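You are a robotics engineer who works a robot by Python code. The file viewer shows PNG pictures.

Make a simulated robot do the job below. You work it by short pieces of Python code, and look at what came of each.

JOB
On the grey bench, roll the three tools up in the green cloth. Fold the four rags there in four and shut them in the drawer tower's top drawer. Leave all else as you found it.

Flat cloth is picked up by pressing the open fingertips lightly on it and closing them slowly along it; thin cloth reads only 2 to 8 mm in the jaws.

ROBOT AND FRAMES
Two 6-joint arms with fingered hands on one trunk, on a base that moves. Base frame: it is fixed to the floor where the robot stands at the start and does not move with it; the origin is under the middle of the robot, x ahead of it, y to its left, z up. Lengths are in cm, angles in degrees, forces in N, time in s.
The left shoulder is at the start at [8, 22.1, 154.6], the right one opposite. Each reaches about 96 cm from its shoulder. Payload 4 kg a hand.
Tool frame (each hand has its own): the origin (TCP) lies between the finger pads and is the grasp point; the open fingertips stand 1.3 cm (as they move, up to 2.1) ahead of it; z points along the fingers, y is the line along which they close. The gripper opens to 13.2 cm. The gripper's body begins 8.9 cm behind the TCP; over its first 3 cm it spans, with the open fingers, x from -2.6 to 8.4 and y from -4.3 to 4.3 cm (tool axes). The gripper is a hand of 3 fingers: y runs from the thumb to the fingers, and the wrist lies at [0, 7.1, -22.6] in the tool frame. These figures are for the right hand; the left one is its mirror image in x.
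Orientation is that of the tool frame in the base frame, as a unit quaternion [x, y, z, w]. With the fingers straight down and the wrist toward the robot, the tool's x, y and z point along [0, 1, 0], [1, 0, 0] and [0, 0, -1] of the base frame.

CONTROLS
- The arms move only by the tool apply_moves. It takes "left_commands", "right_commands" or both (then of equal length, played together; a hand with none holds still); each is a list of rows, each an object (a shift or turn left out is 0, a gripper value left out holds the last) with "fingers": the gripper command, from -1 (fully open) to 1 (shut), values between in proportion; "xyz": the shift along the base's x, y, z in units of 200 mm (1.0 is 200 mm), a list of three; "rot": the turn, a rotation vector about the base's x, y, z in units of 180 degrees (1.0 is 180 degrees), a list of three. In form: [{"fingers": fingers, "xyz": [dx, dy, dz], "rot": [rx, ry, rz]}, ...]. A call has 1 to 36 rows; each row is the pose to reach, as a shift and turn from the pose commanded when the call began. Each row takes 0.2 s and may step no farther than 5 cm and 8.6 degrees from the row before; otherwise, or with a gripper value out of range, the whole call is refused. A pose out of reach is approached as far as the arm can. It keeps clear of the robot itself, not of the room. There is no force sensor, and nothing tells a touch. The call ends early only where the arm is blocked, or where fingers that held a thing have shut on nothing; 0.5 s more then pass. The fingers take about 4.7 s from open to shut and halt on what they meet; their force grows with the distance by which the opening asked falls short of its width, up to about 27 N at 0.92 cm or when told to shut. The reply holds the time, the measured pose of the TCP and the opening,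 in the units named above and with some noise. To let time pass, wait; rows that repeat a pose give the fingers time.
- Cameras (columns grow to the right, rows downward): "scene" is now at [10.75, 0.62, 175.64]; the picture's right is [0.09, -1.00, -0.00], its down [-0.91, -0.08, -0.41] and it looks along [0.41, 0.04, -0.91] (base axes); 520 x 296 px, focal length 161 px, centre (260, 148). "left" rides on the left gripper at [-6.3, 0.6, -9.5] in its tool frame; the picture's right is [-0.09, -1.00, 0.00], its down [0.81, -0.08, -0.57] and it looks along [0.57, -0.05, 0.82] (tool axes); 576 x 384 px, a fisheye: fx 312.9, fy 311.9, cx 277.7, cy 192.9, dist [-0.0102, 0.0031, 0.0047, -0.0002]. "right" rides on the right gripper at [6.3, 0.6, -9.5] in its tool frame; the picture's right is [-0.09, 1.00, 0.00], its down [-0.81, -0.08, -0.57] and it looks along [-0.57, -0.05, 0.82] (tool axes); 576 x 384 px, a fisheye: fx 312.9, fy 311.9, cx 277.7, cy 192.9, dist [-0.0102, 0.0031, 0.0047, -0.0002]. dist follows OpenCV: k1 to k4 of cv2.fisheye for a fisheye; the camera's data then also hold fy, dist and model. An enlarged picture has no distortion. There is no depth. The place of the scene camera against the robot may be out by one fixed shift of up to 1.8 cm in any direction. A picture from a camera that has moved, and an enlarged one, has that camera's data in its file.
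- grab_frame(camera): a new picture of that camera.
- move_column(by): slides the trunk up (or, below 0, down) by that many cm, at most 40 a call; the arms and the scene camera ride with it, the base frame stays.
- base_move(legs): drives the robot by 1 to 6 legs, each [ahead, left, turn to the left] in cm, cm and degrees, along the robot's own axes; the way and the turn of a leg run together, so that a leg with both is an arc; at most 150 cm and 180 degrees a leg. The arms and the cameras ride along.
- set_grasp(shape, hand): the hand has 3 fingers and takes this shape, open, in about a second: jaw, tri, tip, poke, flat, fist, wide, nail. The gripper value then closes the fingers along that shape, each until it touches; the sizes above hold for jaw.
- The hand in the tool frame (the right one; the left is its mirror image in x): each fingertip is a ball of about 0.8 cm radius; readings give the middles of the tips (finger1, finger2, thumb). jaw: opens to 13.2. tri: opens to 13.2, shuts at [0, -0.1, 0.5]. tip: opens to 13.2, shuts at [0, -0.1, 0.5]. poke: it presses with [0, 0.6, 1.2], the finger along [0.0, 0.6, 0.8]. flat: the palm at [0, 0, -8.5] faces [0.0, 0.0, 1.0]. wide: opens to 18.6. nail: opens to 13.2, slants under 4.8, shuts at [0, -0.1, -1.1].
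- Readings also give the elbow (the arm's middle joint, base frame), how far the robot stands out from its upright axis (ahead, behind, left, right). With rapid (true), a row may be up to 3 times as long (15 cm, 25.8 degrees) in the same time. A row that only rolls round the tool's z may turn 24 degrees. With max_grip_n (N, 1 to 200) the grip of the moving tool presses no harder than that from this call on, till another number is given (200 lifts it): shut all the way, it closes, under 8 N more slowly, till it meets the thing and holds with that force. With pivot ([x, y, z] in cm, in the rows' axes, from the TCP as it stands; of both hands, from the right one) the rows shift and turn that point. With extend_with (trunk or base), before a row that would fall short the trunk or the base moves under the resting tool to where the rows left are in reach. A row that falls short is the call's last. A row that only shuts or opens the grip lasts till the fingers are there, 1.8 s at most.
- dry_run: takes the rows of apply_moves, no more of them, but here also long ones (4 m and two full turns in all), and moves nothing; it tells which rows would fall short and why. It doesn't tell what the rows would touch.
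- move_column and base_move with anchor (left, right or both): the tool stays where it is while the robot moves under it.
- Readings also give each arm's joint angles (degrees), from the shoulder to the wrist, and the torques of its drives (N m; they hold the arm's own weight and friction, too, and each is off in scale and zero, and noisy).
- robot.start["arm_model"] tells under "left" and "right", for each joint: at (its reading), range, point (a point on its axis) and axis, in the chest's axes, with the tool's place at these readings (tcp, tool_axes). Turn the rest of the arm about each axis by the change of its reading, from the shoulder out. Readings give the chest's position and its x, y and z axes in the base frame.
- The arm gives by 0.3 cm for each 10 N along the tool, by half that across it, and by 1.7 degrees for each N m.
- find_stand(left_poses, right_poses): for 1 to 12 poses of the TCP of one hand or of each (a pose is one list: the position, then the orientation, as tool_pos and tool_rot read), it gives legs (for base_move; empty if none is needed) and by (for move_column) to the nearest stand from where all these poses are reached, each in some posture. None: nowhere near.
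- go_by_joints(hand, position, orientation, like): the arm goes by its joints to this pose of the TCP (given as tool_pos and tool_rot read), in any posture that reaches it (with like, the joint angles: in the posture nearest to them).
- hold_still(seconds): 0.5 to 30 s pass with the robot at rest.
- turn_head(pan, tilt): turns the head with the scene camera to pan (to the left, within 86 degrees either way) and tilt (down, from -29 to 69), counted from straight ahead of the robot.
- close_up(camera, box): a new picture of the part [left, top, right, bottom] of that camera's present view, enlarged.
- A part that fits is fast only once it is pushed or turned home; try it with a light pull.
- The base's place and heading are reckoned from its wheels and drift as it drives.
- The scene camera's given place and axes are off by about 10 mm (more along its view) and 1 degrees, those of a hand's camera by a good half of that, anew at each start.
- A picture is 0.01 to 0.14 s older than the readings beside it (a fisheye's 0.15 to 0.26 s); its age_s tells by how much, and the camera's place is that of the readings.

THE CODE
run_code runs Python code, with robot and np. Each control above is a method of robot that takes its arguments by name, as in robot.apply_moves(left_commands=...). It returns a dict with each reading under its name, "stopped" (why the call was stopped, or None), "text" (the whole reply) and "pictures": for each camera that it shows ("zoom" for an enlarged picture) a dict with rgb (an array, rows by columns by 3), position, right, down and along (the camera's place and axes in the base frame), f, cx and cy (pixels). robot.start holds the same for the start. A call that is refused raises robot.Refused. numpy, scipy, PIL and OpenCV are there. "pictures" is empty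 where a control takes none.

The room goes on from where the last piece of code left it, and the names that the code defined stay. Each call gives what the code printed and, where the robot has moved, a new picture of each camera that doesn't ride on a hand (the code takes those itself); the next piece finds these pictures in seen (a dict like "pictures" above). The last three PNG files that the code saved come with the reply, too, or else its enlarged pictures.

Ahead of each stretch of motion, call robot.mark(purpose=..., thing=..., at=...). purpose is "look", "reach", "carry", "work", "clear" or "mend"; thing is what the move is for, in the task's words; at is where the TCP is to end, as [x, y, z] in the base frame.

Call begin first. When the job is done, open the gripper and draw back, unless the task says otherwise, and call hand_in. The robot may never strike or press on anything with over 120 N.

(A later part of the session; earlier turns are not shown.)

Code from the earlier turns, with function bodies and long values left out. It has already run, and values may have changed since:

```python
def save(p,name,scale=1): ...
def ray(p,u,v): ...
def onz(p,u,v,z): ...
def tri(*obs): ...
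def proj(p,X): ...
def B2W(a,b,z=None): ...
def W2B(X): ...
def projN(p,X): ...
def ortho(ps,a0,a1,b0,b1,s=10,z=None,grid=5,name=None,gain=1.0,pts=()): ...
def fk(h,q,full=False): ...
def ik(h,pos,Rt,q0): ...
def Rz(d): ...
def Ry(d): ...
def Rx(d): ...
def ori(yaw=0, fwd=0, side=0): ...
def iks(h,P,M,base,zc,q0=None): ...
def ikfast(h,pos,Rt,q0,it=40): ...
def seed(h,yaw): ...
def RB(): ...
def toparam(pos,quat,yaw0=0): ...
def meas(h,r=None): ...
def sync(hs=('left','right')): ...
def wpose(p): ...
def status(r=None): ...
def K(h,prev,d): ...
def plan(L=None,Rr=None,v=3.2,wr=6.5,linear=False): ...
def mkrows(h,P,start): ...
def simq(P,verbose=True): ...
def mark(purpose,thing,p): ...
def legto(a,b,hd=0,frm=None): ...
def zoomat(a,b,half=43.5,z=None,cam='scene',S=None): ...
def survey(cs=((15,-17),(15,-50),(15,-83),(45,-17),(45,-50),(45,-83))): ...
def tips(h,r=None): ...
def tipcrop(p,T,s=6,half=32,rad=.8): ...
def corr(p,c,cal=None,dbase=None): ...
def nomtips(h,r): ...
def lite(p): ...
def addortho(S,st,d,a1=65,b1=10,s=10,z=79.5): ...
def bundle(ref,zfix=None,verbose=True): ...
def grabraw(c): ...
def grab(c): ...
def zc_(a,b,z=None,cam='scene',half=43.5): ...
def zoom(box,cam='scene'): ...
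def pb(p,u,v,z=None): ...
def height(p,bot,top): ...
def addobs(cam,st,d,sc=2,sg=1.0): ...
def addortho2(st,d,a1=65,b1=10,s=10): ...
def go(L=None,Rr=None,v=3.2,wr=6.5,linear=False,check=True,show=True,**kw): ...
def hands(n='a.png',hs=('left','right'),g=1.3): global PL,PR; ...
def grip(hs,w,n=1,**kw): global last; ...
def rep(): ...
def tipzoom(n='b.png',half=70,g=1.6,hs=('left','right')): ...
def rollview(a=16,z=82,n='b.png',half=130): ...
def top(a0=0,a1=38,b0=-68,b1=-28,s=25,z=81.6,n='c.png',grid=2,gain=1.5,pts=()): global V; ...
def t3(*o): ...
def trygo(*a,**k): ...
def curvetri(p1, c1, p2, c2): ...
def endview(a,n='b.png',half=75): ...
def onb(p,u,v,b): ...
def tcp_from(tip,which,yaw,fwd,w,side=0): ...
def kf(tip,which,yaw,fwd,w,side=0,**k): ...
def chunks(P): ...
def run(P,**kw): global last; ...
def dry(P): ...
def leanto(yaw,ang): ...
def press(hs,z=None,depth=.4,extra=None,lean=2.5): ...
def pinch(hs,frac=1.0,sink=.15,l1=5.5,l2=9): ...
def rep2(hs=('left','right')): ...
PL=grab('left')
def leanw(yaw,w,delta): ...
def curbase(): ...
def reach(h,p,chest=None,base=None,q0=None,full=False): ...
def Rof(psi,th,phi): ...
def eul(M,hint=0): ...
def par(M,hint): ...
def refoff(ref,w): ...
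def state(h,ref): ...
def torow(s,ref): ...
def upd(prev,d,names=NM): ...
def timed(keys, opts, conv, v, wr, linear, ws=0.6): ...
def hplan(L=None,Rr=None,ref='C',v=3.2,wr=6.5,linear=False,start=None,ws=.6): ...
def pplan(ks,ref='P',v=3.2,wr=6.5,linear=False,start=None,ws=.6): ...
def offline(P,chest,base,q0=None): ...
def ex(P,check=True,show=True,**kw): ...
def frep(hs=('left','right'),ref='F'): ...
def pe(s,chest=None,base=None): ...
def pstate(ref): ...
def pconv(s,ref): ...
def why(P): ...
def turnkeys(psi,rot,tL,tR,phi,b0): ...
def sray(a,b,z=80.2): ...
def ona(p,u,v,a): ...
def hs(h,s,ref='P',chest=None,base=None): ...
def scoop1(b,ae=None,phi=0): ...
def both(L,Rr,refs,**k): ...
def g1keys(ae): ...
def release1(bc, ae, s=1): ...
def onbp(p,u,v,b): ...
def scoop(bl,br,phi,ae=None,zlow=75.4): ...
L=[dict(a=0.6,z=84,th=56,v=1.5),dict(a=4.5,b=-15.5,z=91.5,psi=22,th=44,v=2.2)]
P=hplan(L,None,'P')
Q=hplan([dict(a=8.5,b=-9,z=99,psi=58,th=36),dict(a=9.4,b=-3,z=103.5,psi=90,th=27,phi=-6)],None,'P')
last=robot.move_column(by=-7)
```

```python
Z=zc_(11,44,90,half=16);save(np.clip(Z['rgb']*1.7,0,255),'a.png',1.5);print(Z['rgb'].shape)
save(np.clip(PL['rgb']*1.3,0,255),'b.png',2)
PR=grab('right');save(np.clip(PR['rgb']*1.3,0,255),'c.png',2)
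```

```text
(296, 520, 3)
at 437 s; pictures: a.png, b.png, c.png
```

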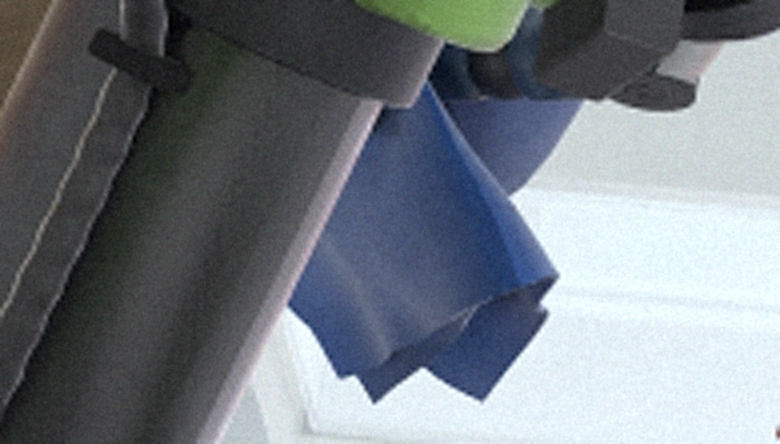

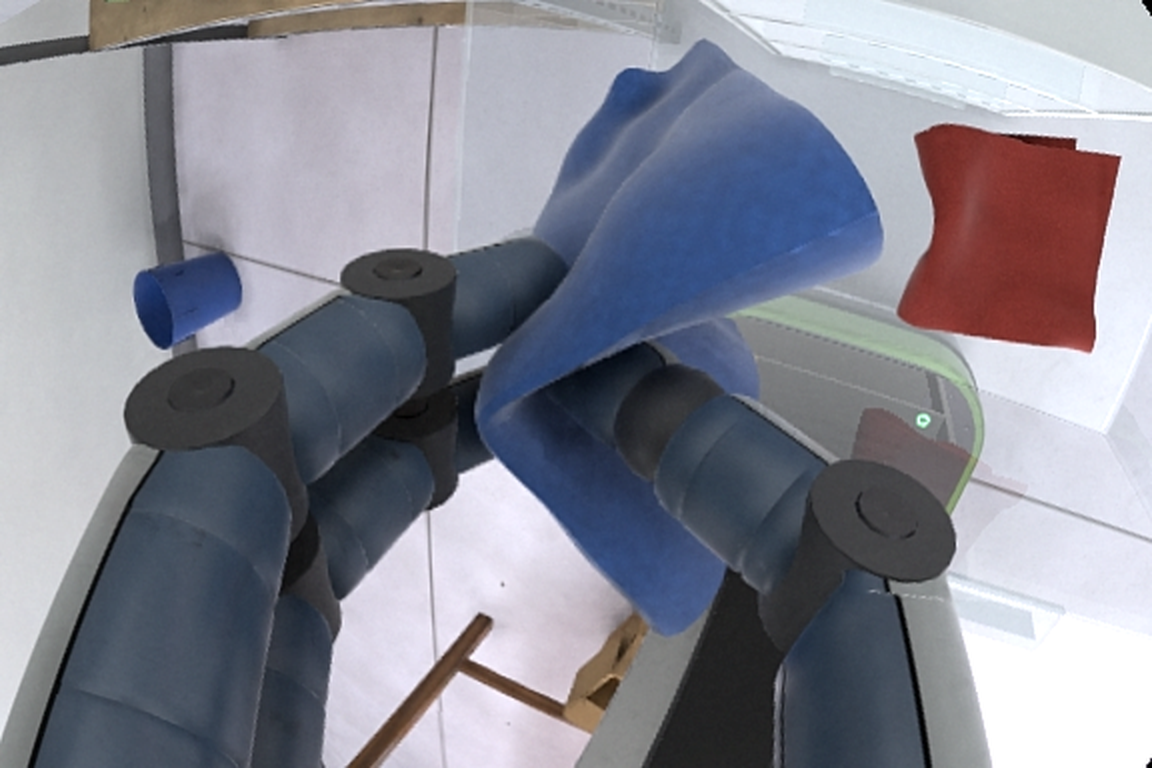

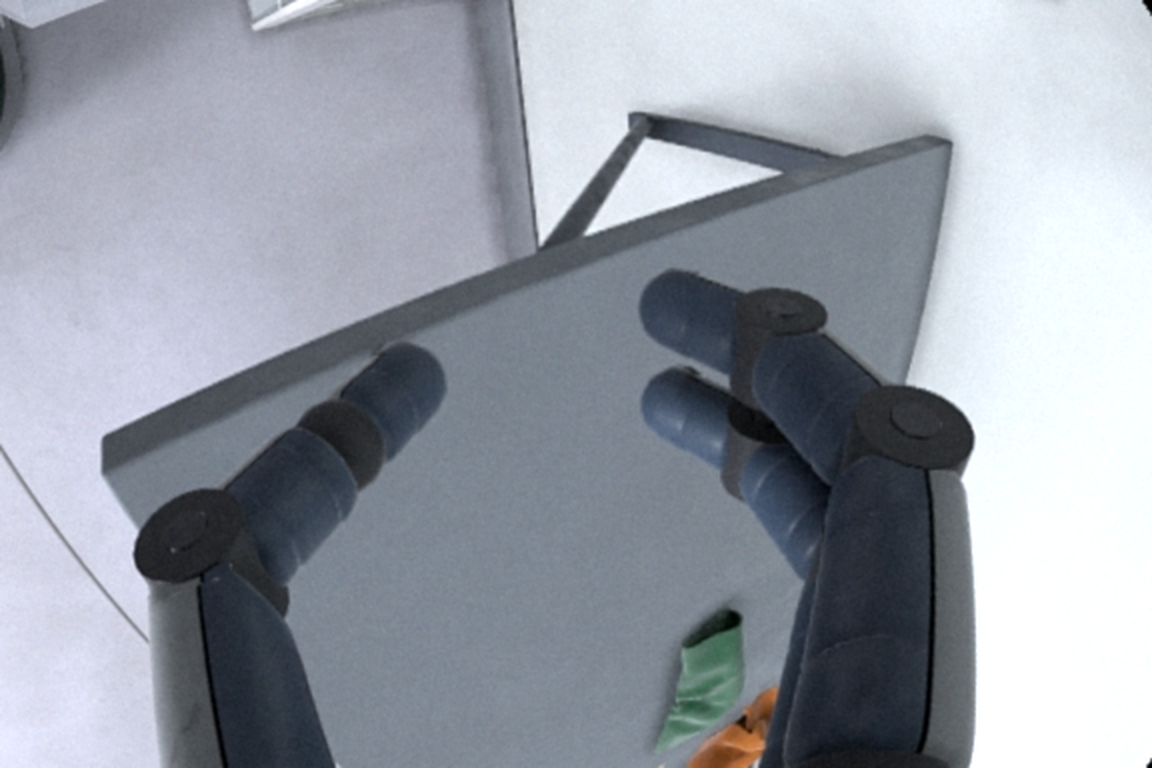

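```python
L=[dict(a=11.8,b=47.0,z=90,th=26,phi=-3),dict(b=47.7,z=80.5,th=32,phi=0),dict(b=47.4,z=78.0,v=1.6),dict(b=45.0,z=75.8,th=34,v=1.5)]
P=hplan(L,None,'P');print(why(P));simq(P)
mark('carry','blue rag',[11.8,37.6,68.6])
ex(P,show=False);frep(('left',));hands('b.png',('left',));top(-2,30,26,58,z=68,n='a.png',s=30)
```

```text
OK
left rows 11 ik err 0.00 min [ -25.    2.   72.    6. -105.  109.] max [-18.   8. 111.  13. -78. 113.] end [-25.   8.  72.   6. -78. 113.]
  left d [-0.08  0.01 -0.   -0.11  0.16 -0.26] w 0.0 F [11.68 45.55 75.92] dz12 0.04 T [11.68 44.46 75.52] tool [[0.53, 0.63], [0.5, 0.66], [-0.61, 0.37]]
at 440 s; pictures: scene, b.png, a.png
```

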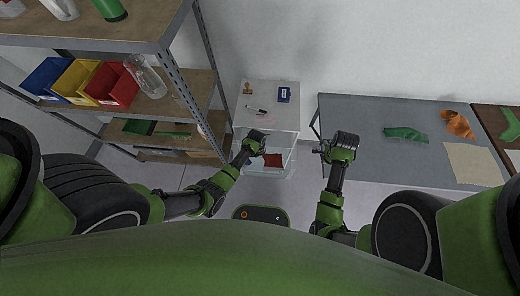

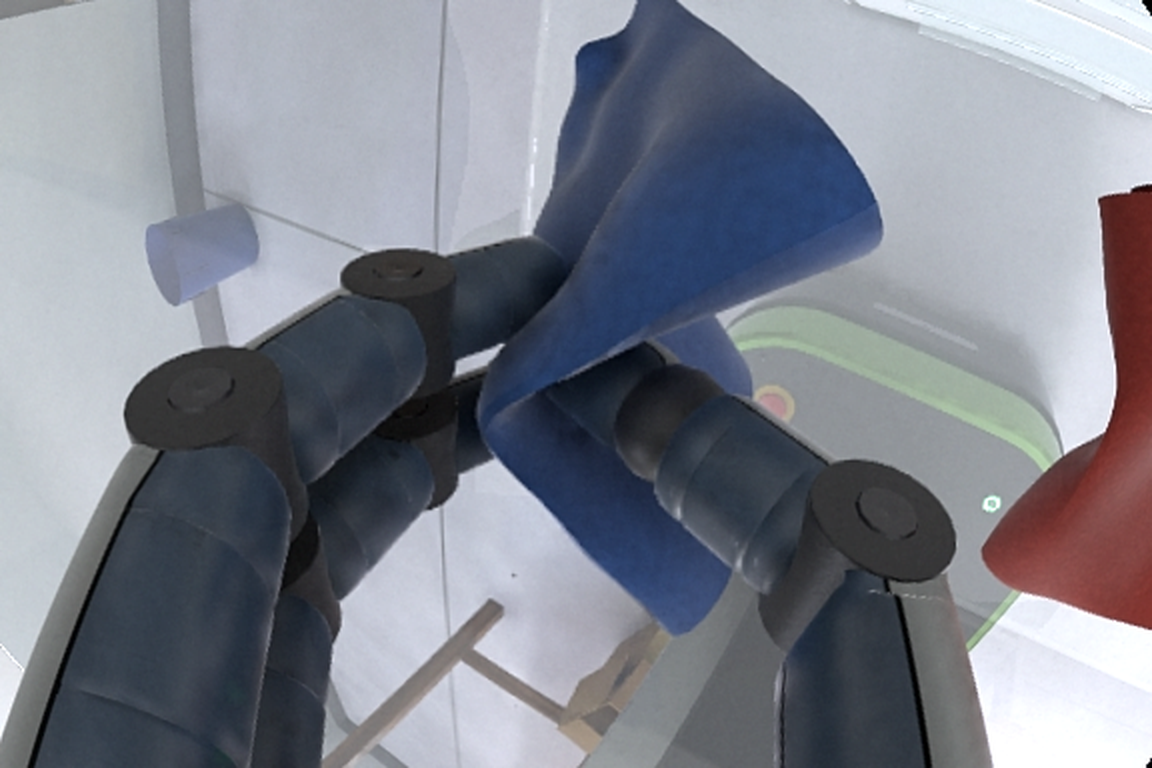

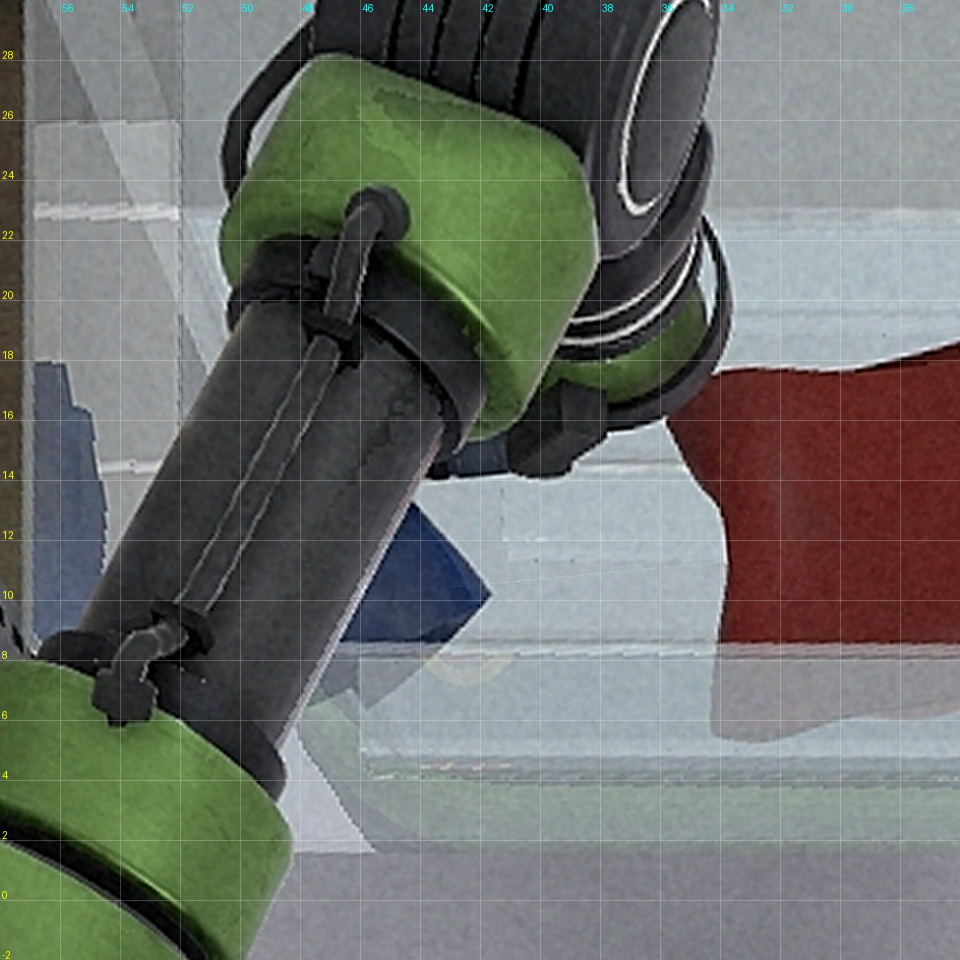

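```python
L=[dict(b=40.6,z=71.8,th=36,v=1.6),dict(b=38.4,z=69.3,th=38,v=1.2)]
P=hplan(L,None,'P');print(why(P))
ex(P,show=False);frep(('left',));hands('b.png',('left',));top(-2,30,26,58,z=68,n='a.png',s=30)
```

```text
OK
  left d [-0.1   0.04 -0.08  0.07  0.05  0.14] w 0.0 F [11.65 38.96 69.38] dz12 0.05 T [11.66 37.91 68.9 ] tool [[0.53, 0.63], [0.5, 0.66], [-0.61, 0.37]]
at 442 s; pictures: scene, b.png, a.png
```

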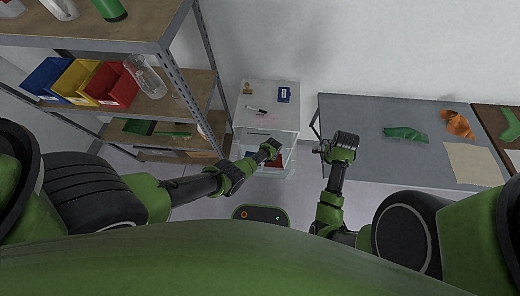

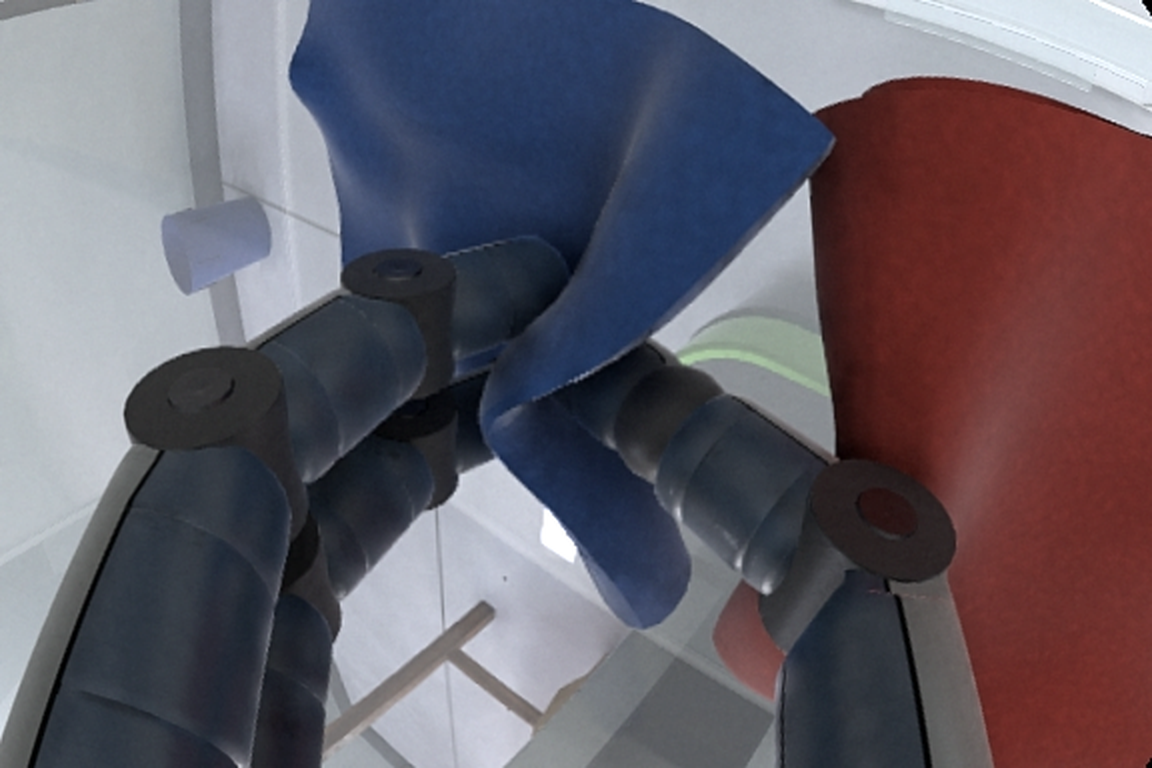

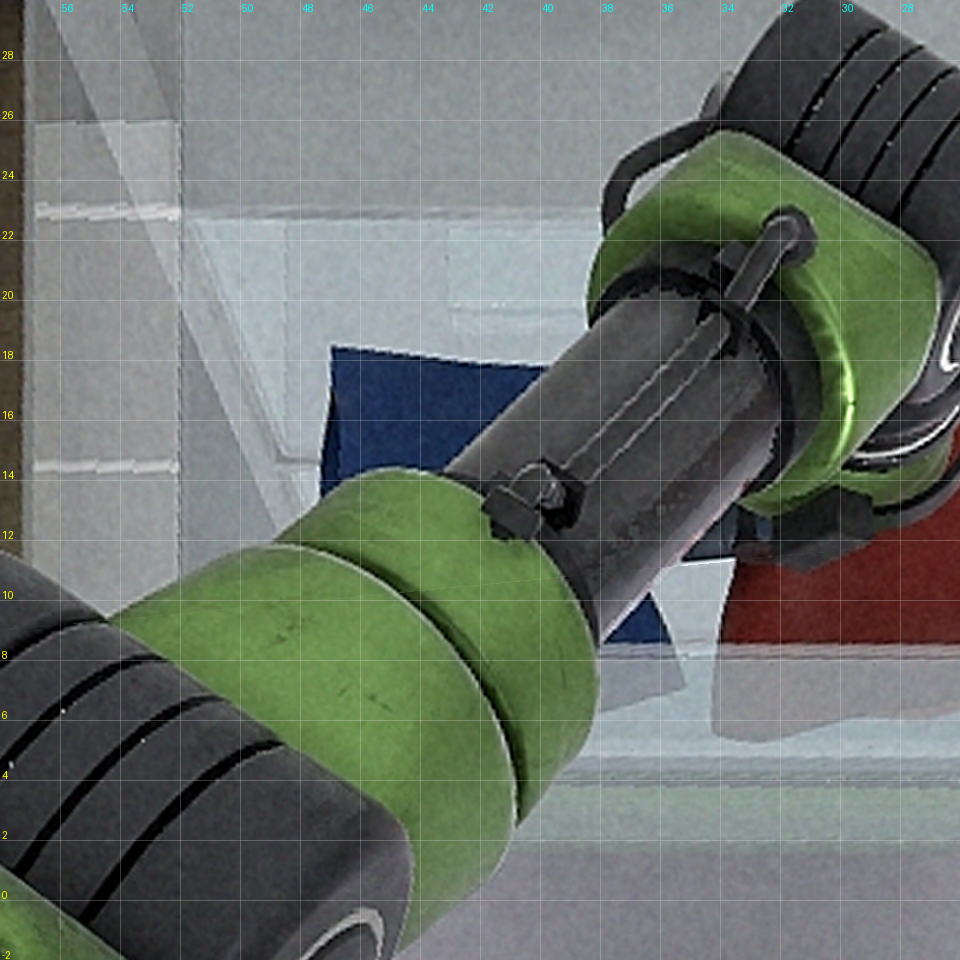

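```python
print(state('left','T'))
L=[dict(z=68.5,w=3,n=5),dict(db=-3.2,z=69.2,w=3.4,v=1.1),dict(db=-1.0,z=75,w=3.8),dict(b=38,z=90,th=34,w=4),dict(a=10,b=46,z=97,psi=45,th=38,w=5)]
P=hplan(L,None,'T');print(why(P))
mark('clear','blue rag',[10,46,97])
ex(P,show=False);frep(('left',));top(-2,30,14,56,z=67.5,n='a.png',s=28)
```

```text
[11.8  37.66 68.79 89.87 38.    0.    0.  ]
left hand would fall short: row 21, 22, 23, 24 (row 21: joint 5 at its end (1 is at the shoulder); short by 1.1 cm and 6.0 degrees; the last pose is i
left hand would fall short: row 21, 22, 23, 24 (row 21: joint 5 at its end (1 is at the shoulder); short by 1.1 cm and 6.0 degrees; the last pose is in reach with the trunk moved by 5.0 cm; with extend_with the robot looks for a place from which the rows are in reach)
left fingertips at the last pose, as now bent (base frame): [[44.6, -2.0, 99.2], [42.5, -0.9, 99.2], [43.1, -2.3, 98.7]]
left rows 24 ik err 4.02 min [ -37.   -0.   38.    2. -115.   69.] max [-23.  23. 121.   6. -60. 126.] end [ -23.   -0.  121.    2. -115.   69.]
Traceback (most recent call last):
  File "code205", line 5, in <module>
    ex(P,show=False);frep(('left',));top(-2,30,14,56,z=67.5,n='a.png',s=28)
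    ~~^^^^^^^^^^^^^^
  File "code114", line 66, in ex
    if 'fall short' in t: print(t[:900]);simq(P);raise Exception('not reachable')
                                                 ^^^^^^^^^^^^^^^^^^^^^^^^^^^^^^^^
Exception: not reachable
at 442 s; pictures: scene
```

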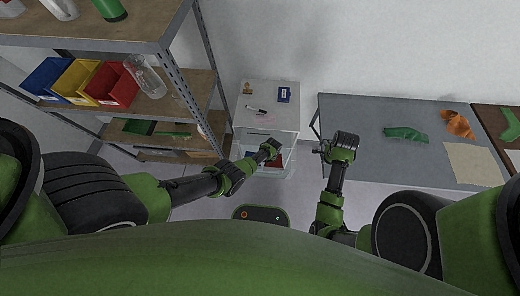

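```python
L=[dict(z=68.5,w=3,n=5),dict(db=-3.2,z=69.2,w=3.4,v=1.1),dict(db=-1.0,z=75,w=3.8),dict(b=37,z=88.5,th=38,w=4),dict(a=8,b=47,z=91,psi=45,th=45,w=5)]
P=hplan(L,None,'T');print(why(P))
mark('clear','blue rag',[10,47,93])
ex(P,show=False);frep(('left',));top(-2,30,14,56,z=67.5,n='a.png',s=28);hands('b.png',('left',))
```

```text
OK
  left d [ 0.02  0.04 -0.05 -0.24 -0.11 -0.23] w 5.03 F [11.41 50.44 95.63] dz12 0.01 T [ 8.08 47.1  91.04] tool [[3.28, 0.44], [3.32, 0.5], [-3.28, 0.41]]
at 448 s; pictures: scene, a.png, b.png
```

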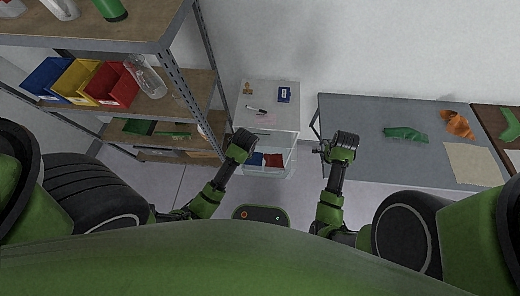

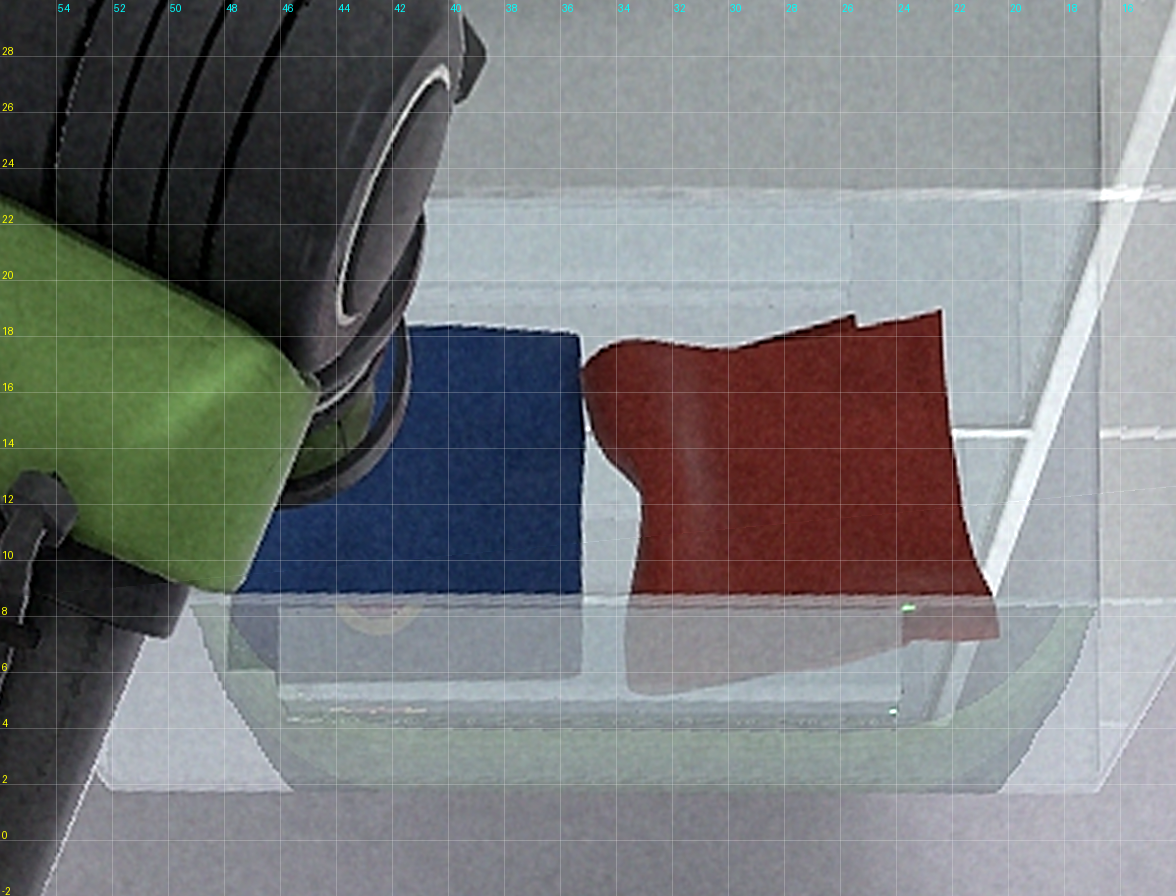

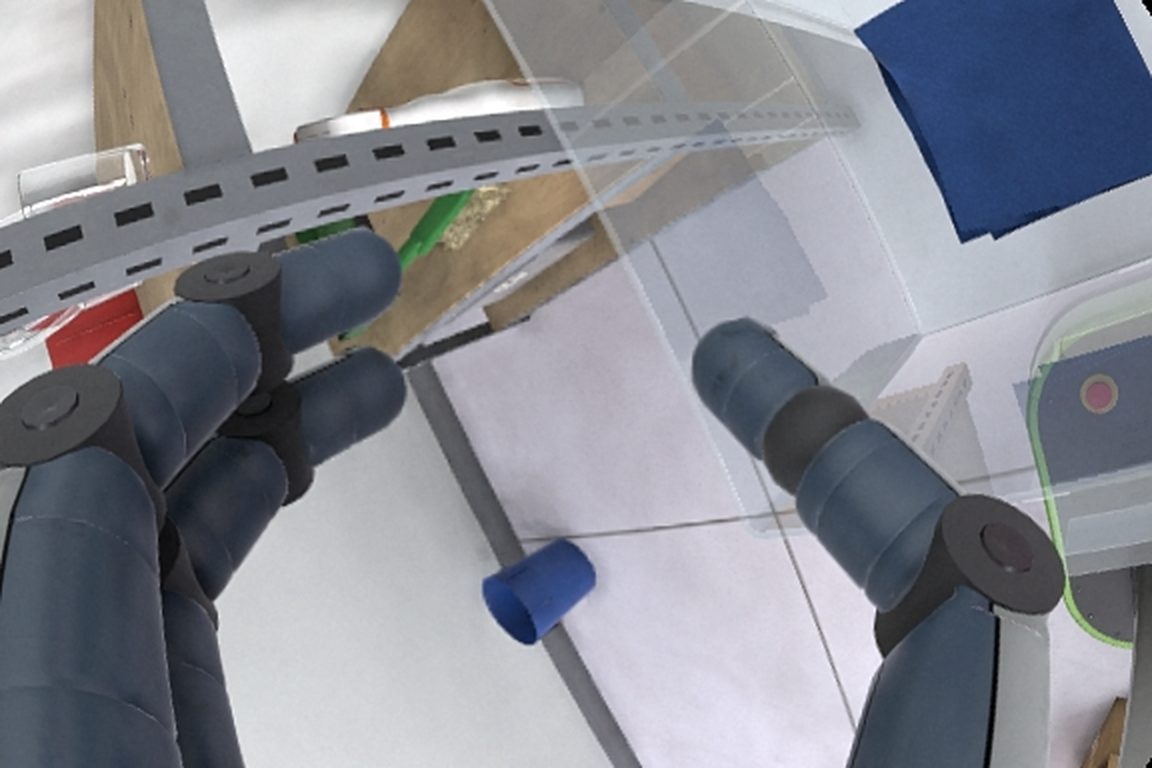

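```python
S=grab('scene');Z=robot.close_up(camera='scene',box=[380,85,520,205])['pictures']['zoom'];save(np.clip(Z['rgb']*1.4,0,255),'a.png',2.5)
print(legto(-36.5,-80));print(last['stands out'] if 'stands out' in last else [k for k in last])
```

```text
[-1.8335515592672964, -113.50569045078443, 0.3000000000000007]
[51.0, 29.0, 32.0, 34.0]
at 448 s; pictures: a.png
```

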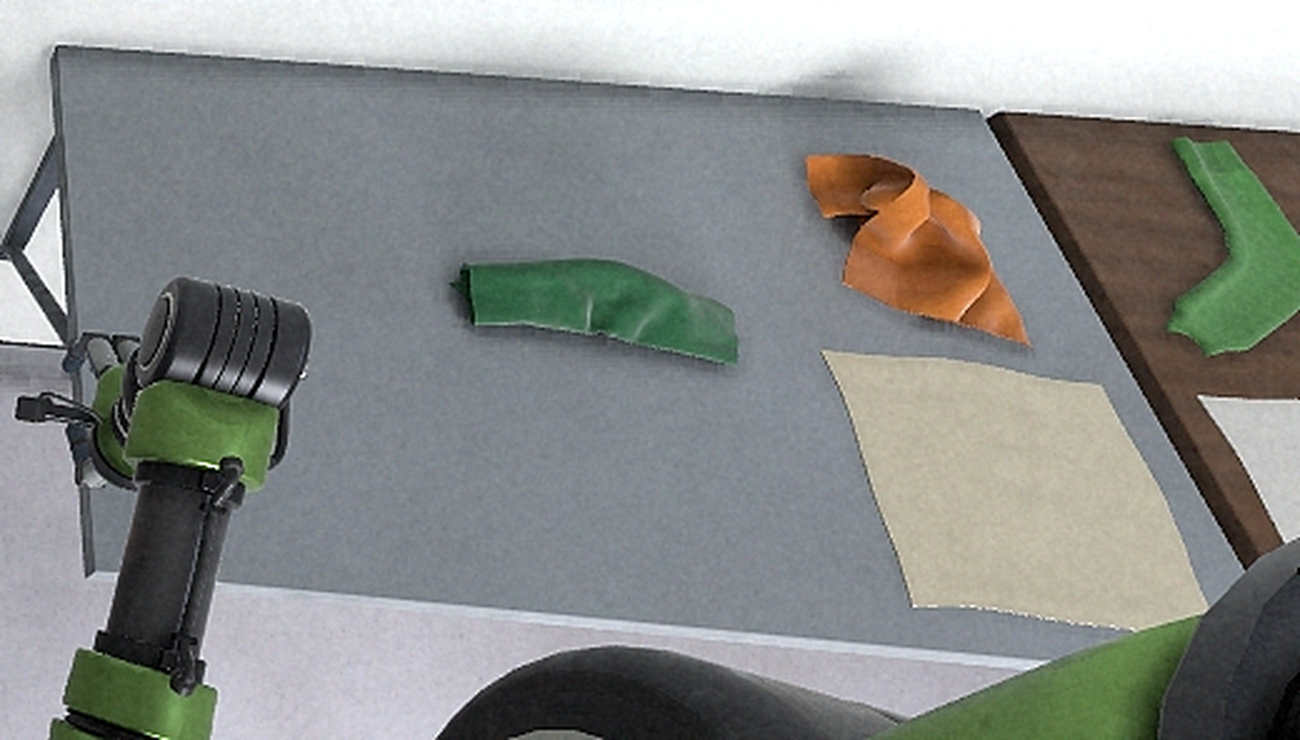

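```python
mark('reach','beige rag',[6,-70,81])
last=robot.move_column(by=7);sync()
last=robot.base_move(legs=[legto(-36.5,-81)]);sync();status()
top(-8,60,-104,-56,z=80.2,n='a.png',s=22)
```

```text
left at [  7.92 -63.41 100.62  54.77  29.77  35.26] cmd [  7.92 -63.41 100.62  54.77  29.77  35.26] w 5.03 q [-28, -9, 117, -5, -107, 71]
right at [  11.07 -107.55   97.87    0.01   34.87   -0.15] cmd [  11.07 -107.55   97.87    0.01   34.87   -0.15] w 3.89 q [12, -8, 115, -1, -111, -12]
t 455.3 base [-35.87 -78.81] -0.1 chest z 152.04 stopped None
at 455 s; pictures: scene, a.png
```

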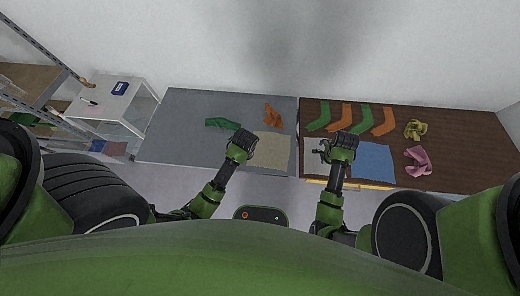

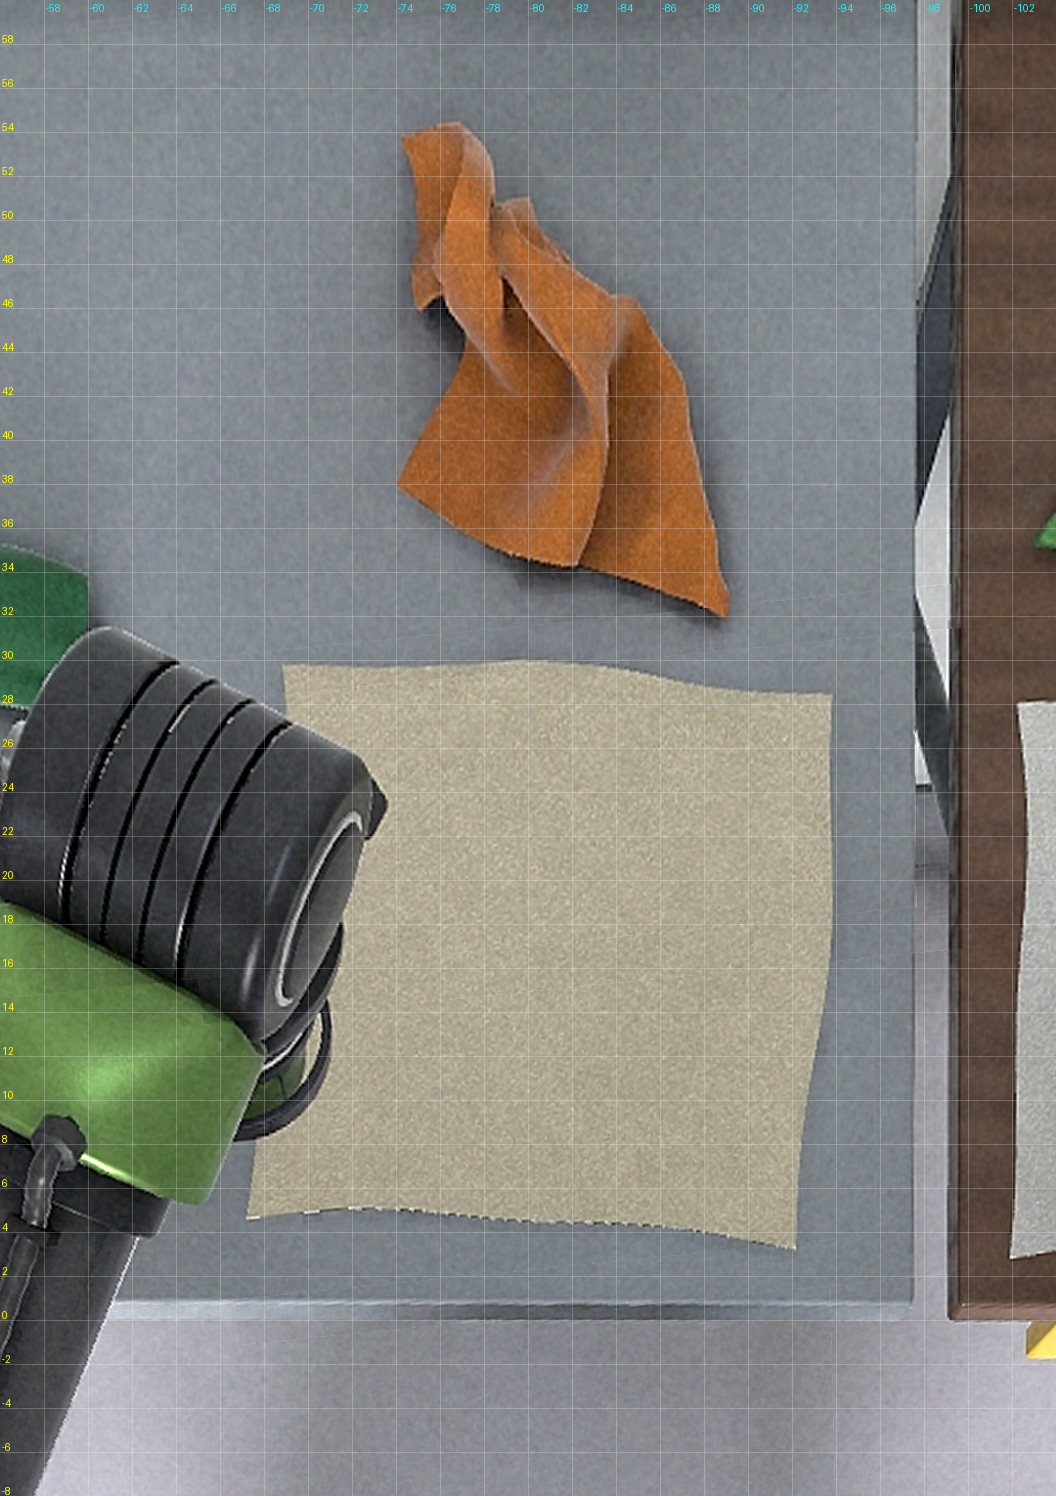

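```python
top(-3,11,-96,-64,z=80.1,n='c.png',s=45,grid=1)
AE=0.65
L=[dict(a=7.5,b=-66,z=96,psi=15,th=45,phi=0,w=8.5),dict(a=6.8,b=-69.5,z=89,psi=0,w=11),dict(a=7.4,b=-69.9,z=84.2,v=2.2),dict(a=8.2,z=82.2,v=1.4)]
Rr=[dict(a=9,b=-98,z=96,psi=0,th=42,phi=0,w=8),dict(a=6.4,b=-90.8,z=89,th=45,w=11),dict(a=6.6,b=-90,z=84.2),dict(a=6.9,z=82.2)]
P=hplan(L,Rr,'F');print(why(P));simq(P)
for h in P:
  print([tuple((r[:3]+ori(*r[3:6])@refoff('T',r[6])).round(1).tolist()) for r in P[h]])
```

```text
OK
left rows 17 ik err 0.00 min [ -35.  -22.   84.   -5. -105.   34.] max [-28. -11. 118.  -3. -65.  67.] end [-33. -15.  84.  -3. -65.  34.]
right rows 17 ik err 0.02 min [ -30.  -25.   87.   -3. -109.  -10.] max [ 10. -10. 118.   0. -64.  31.] end [-29. -19.  87.  -3. -64.  30.]
[(5.4, -65.5, 96.9), (4.5, -65.9, 95.7), (3.6, -66.4, 94.5), (2.7, -66.8, 93.1), (1.9, -67.2, 91.8), (1.1, -67.5, 90.3), (0.5, -67.9, 88.9), (-0.2, -68.3, 87.2), (-1.0, -68.6, 85.4), (-1.6, -69.0, 83.5), (-2.1, -69.3, 81.7), (-2.3, -69.5, 80.1), (-2.2, -69.7, 78.4), (-1.9, -69.8, 76.7), (-1.7, -69.9, 75.3), (-1.3, -69.9, 74.2), (-0.9, -69.9, 73.3)]
[(7.8, -106.2, 95.4), (6.7, -104.9, 94.7), (5.7, -103.5, 93.9), (4.6, -102.2, 92.9), (3.6, -100.8, 91.9), (2.7, -99.4, 90.7), (1.7, -98.0, 89.6), (0.7, -96.4, 88.1), (-0.5, -94.7, 86.1), (-1.6, -93.0, 84.0), (-2.3, -91.6, 81.9), (-2.7, -90.8, 80.1), (-2.6, -90.4, 78.4), (-2.5, -90.1, 76.7), (-2.5, -90.0, 75.3), (-2.3, -90.0, 74.2), (-2.2, -90.0, 73.3)]
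at 455 s; pictures: scene, c.png
```

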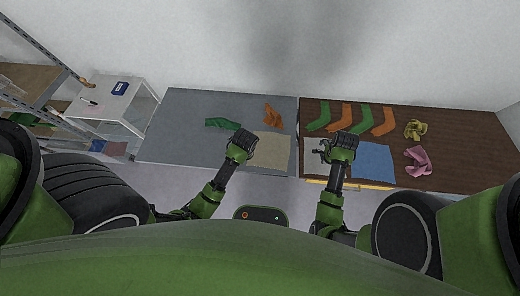

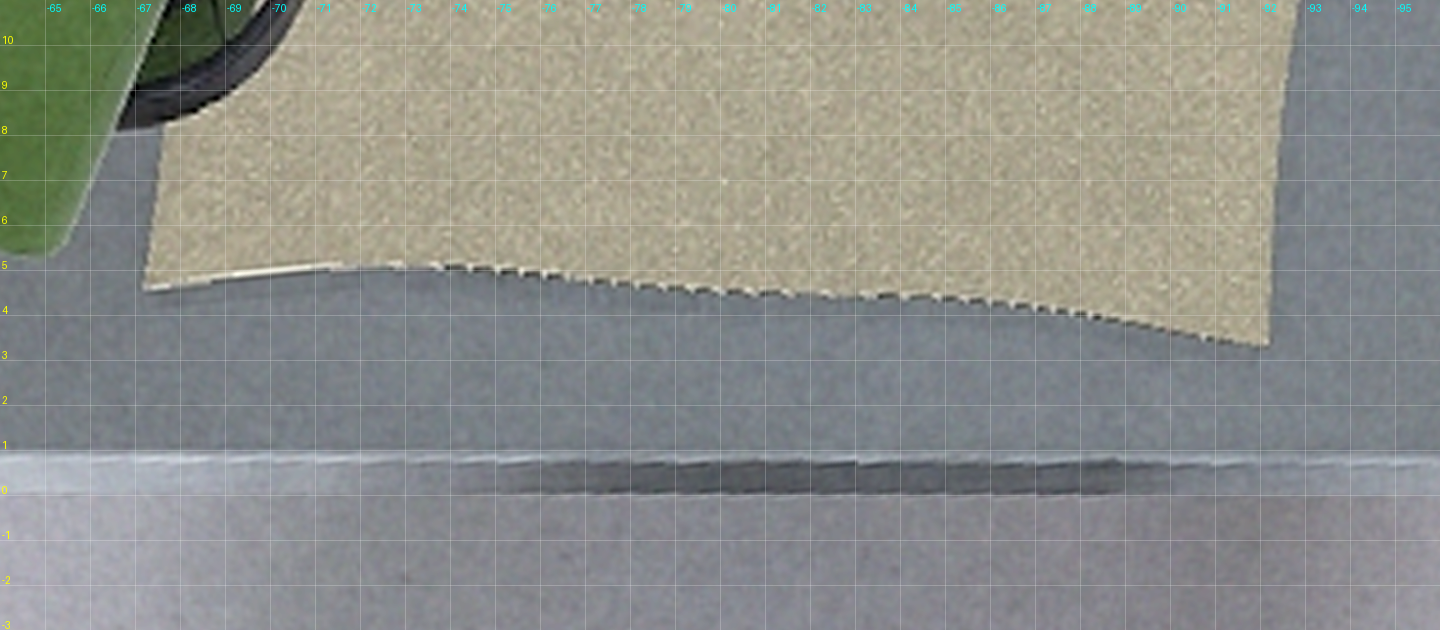

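```python
L+= [dict(z=80.55,v=.8)];Rr+=[dict(z=80.55)]
P=hplan(L,Rr,'F')
mark('reach','beige rag',[7.5,-80,80.6])
ex(P,show=False);frep();hands('b.png');top(-8,32,-100,-60,z=80.2,n='a.png',s=25)
```

```text
left d [-0.06 -0.07  0.15  0.32  0.21  0.3 ] w 11.04 F [  8.29 -69.94  80.85] dz12 -0.05 T [ -0.88 -69.97  71.8 ] tool [[6.48, 0.52], [6.55, 0.53], [-6.37, 0.39]]
  right d [-0.05 -0.06  0.14 -0.04  0.47  0.02] w 11.02 F [  6.97 -90.09  80.89] dz12 0.04 T [ -2.17 -90.04  71.74] tool [[6.56, 0.5], [6.49, 0.49], [-6.41, 0.4]]
at 460 s; pictures: scene, b.png, a.png
```

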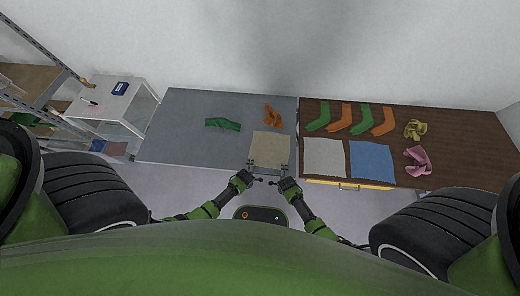

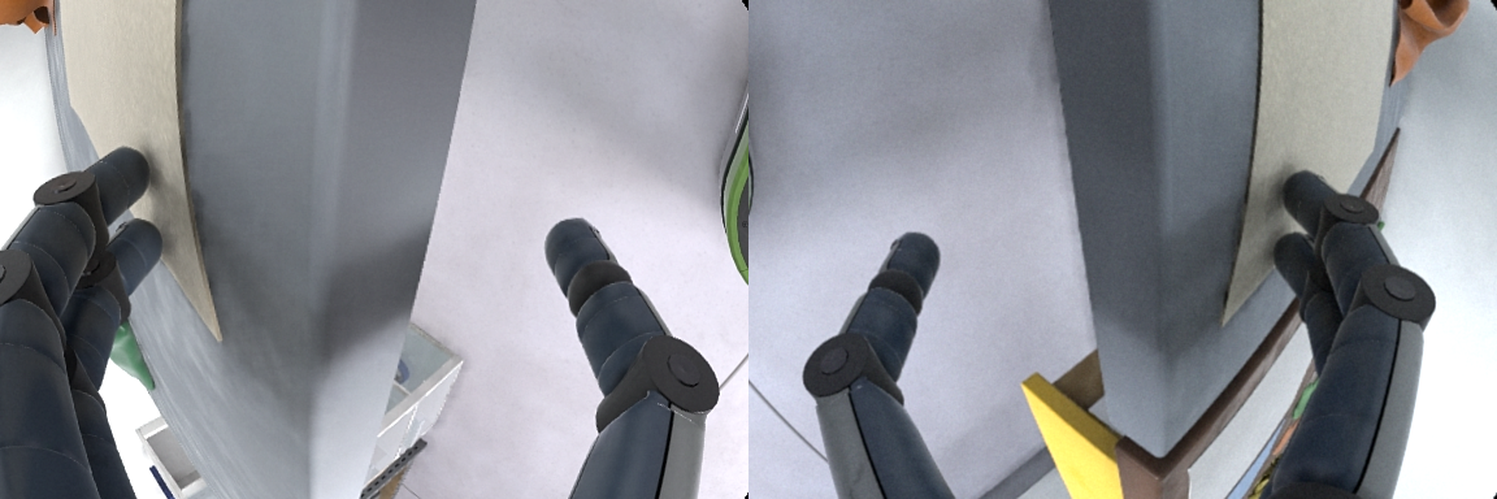

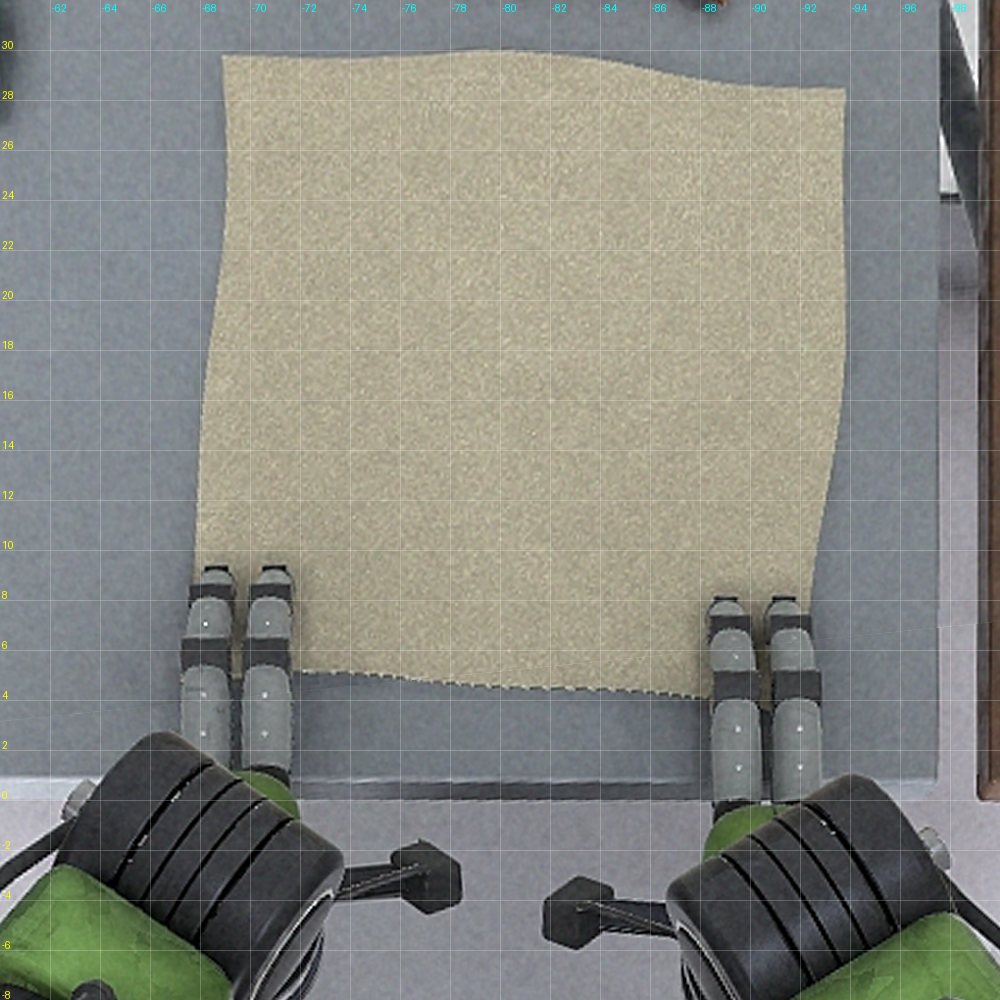

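```python
L=[dict(a=4.6,z=80.55,th=52,w=8.2,v=1.2),dict(a=AE+.65,z=80.55,th=60,w=5.3,v=1.1)]
Rr=[dict(a=4.0,z=80.55,th=52,w=8.2),dict(a=AE+.65,z=80.55,th=60,w=5.3)]
P=hplan(L,Rr,'F');print(why(P))
mark('work','beige rag',[AE+.65,-80,80.6])
ex(P,show=False);frep();hands('b.png');top(-8,32,-100,-60,z=80.2,n='a.png',s=25)
```

```text
OK
  left d [-0.1  -0.08  0.08 -0.23 -0.1  -0.32] w 5.46 F [  1.45 -69.97  80.85] dz12 0.07 T [ -2.35 -69.97  74.77] tool [[3.81, 0.6], [3.72, 0.58], [-3.4, 0.36]]
  right d [-0.06 -0.08  0.09 -0.33  0.14 -0.04] w 5.48 F [  1.41 -90.14  80.9 ] dz12 -0.13 T [ -2.23 -89.99  74.75] tool [[3.69, 0.54], [3.84, 0.51], [-3.39, 0.43]]
at 463 s; pictures: scene, b.png, a.png
```

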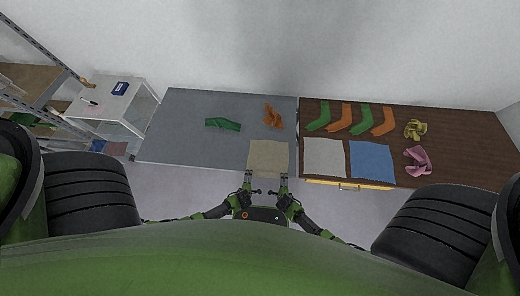

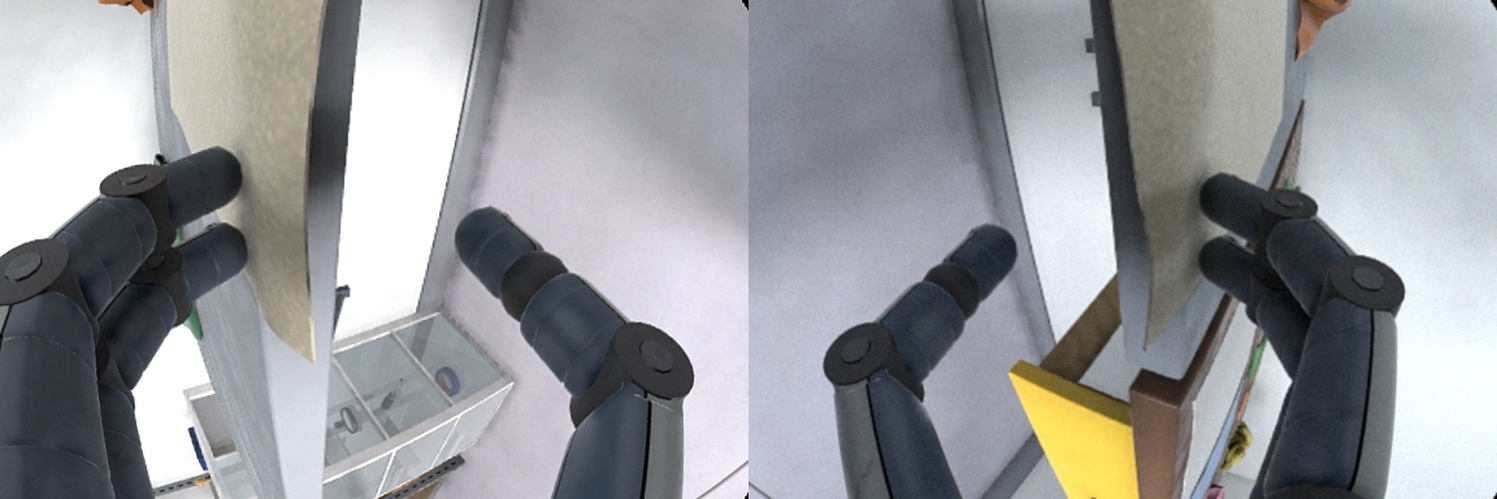

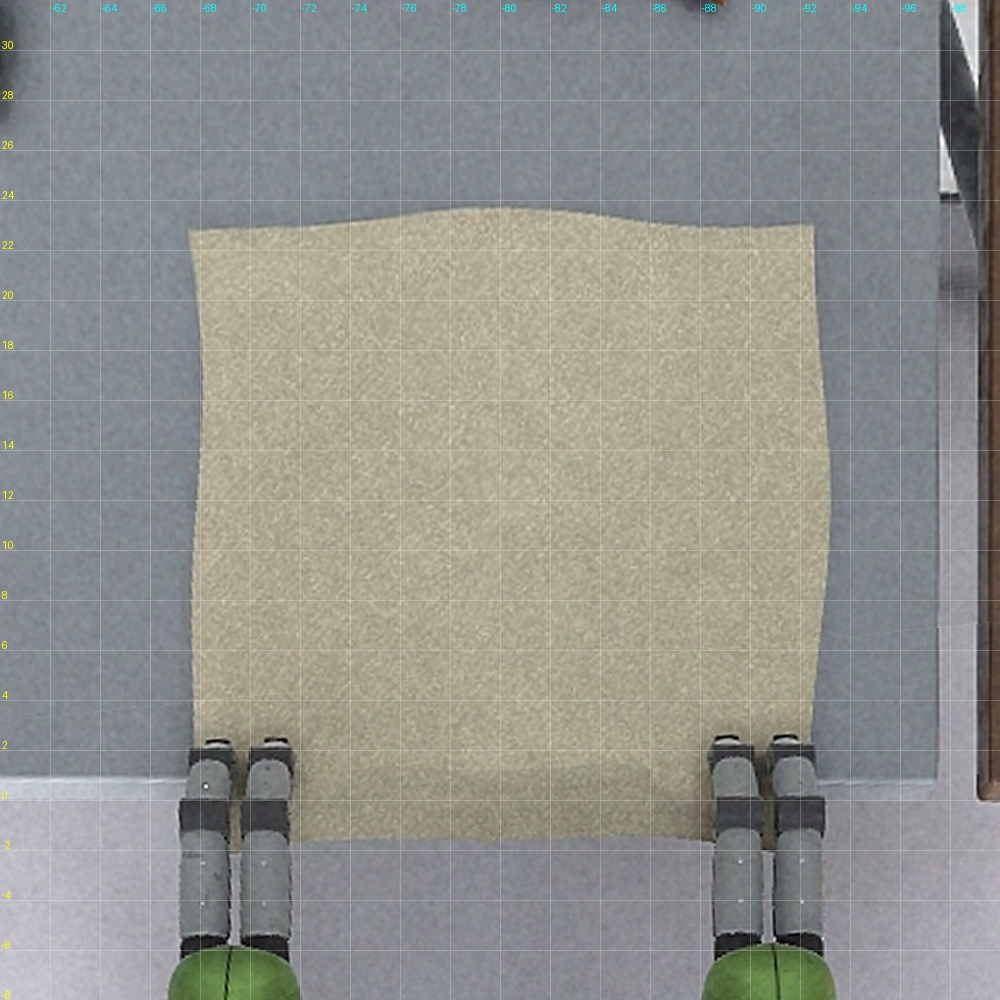

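```python
K=g1keys(AE)
P=hplan(K,K,'T',v=1.5);print(why(P),len(P['left']))
mark('reach','beige rag',[1.2,-80,81.8])
ex(P,show=False);grip(['left'],0,n=2);frep();hands('b.png')
```

```text
OK 14
[('left', 0.0, [[-1.24, 0.39, 0.59], [1.24, 0.31, 0.49], [-0.08, -0.37, 0.53]])] None
  left d [-0.02 -0.09  0.08  0.23 -0.04  0.29] w 0.0 F [  1.54 -69.99  82.22] dz12 0.02 T [  1.19 -70.07  81.58] tool [[0.39, 0.59], [0.31, 0.49], [-0.37, 0.53]]
  right d [-0.1  -0.12 -0.02 -0.41 -0.09 -0.27] w 0.0 F [  1.46 -90.1   82.09] dz12 -0.09 T [  0.86 -90.17  81.36] tool [[0.27, 0.53], [0.39, 0.56], [-0.6, 0.37]]
at 467 s; pictures: scene, b.png
```

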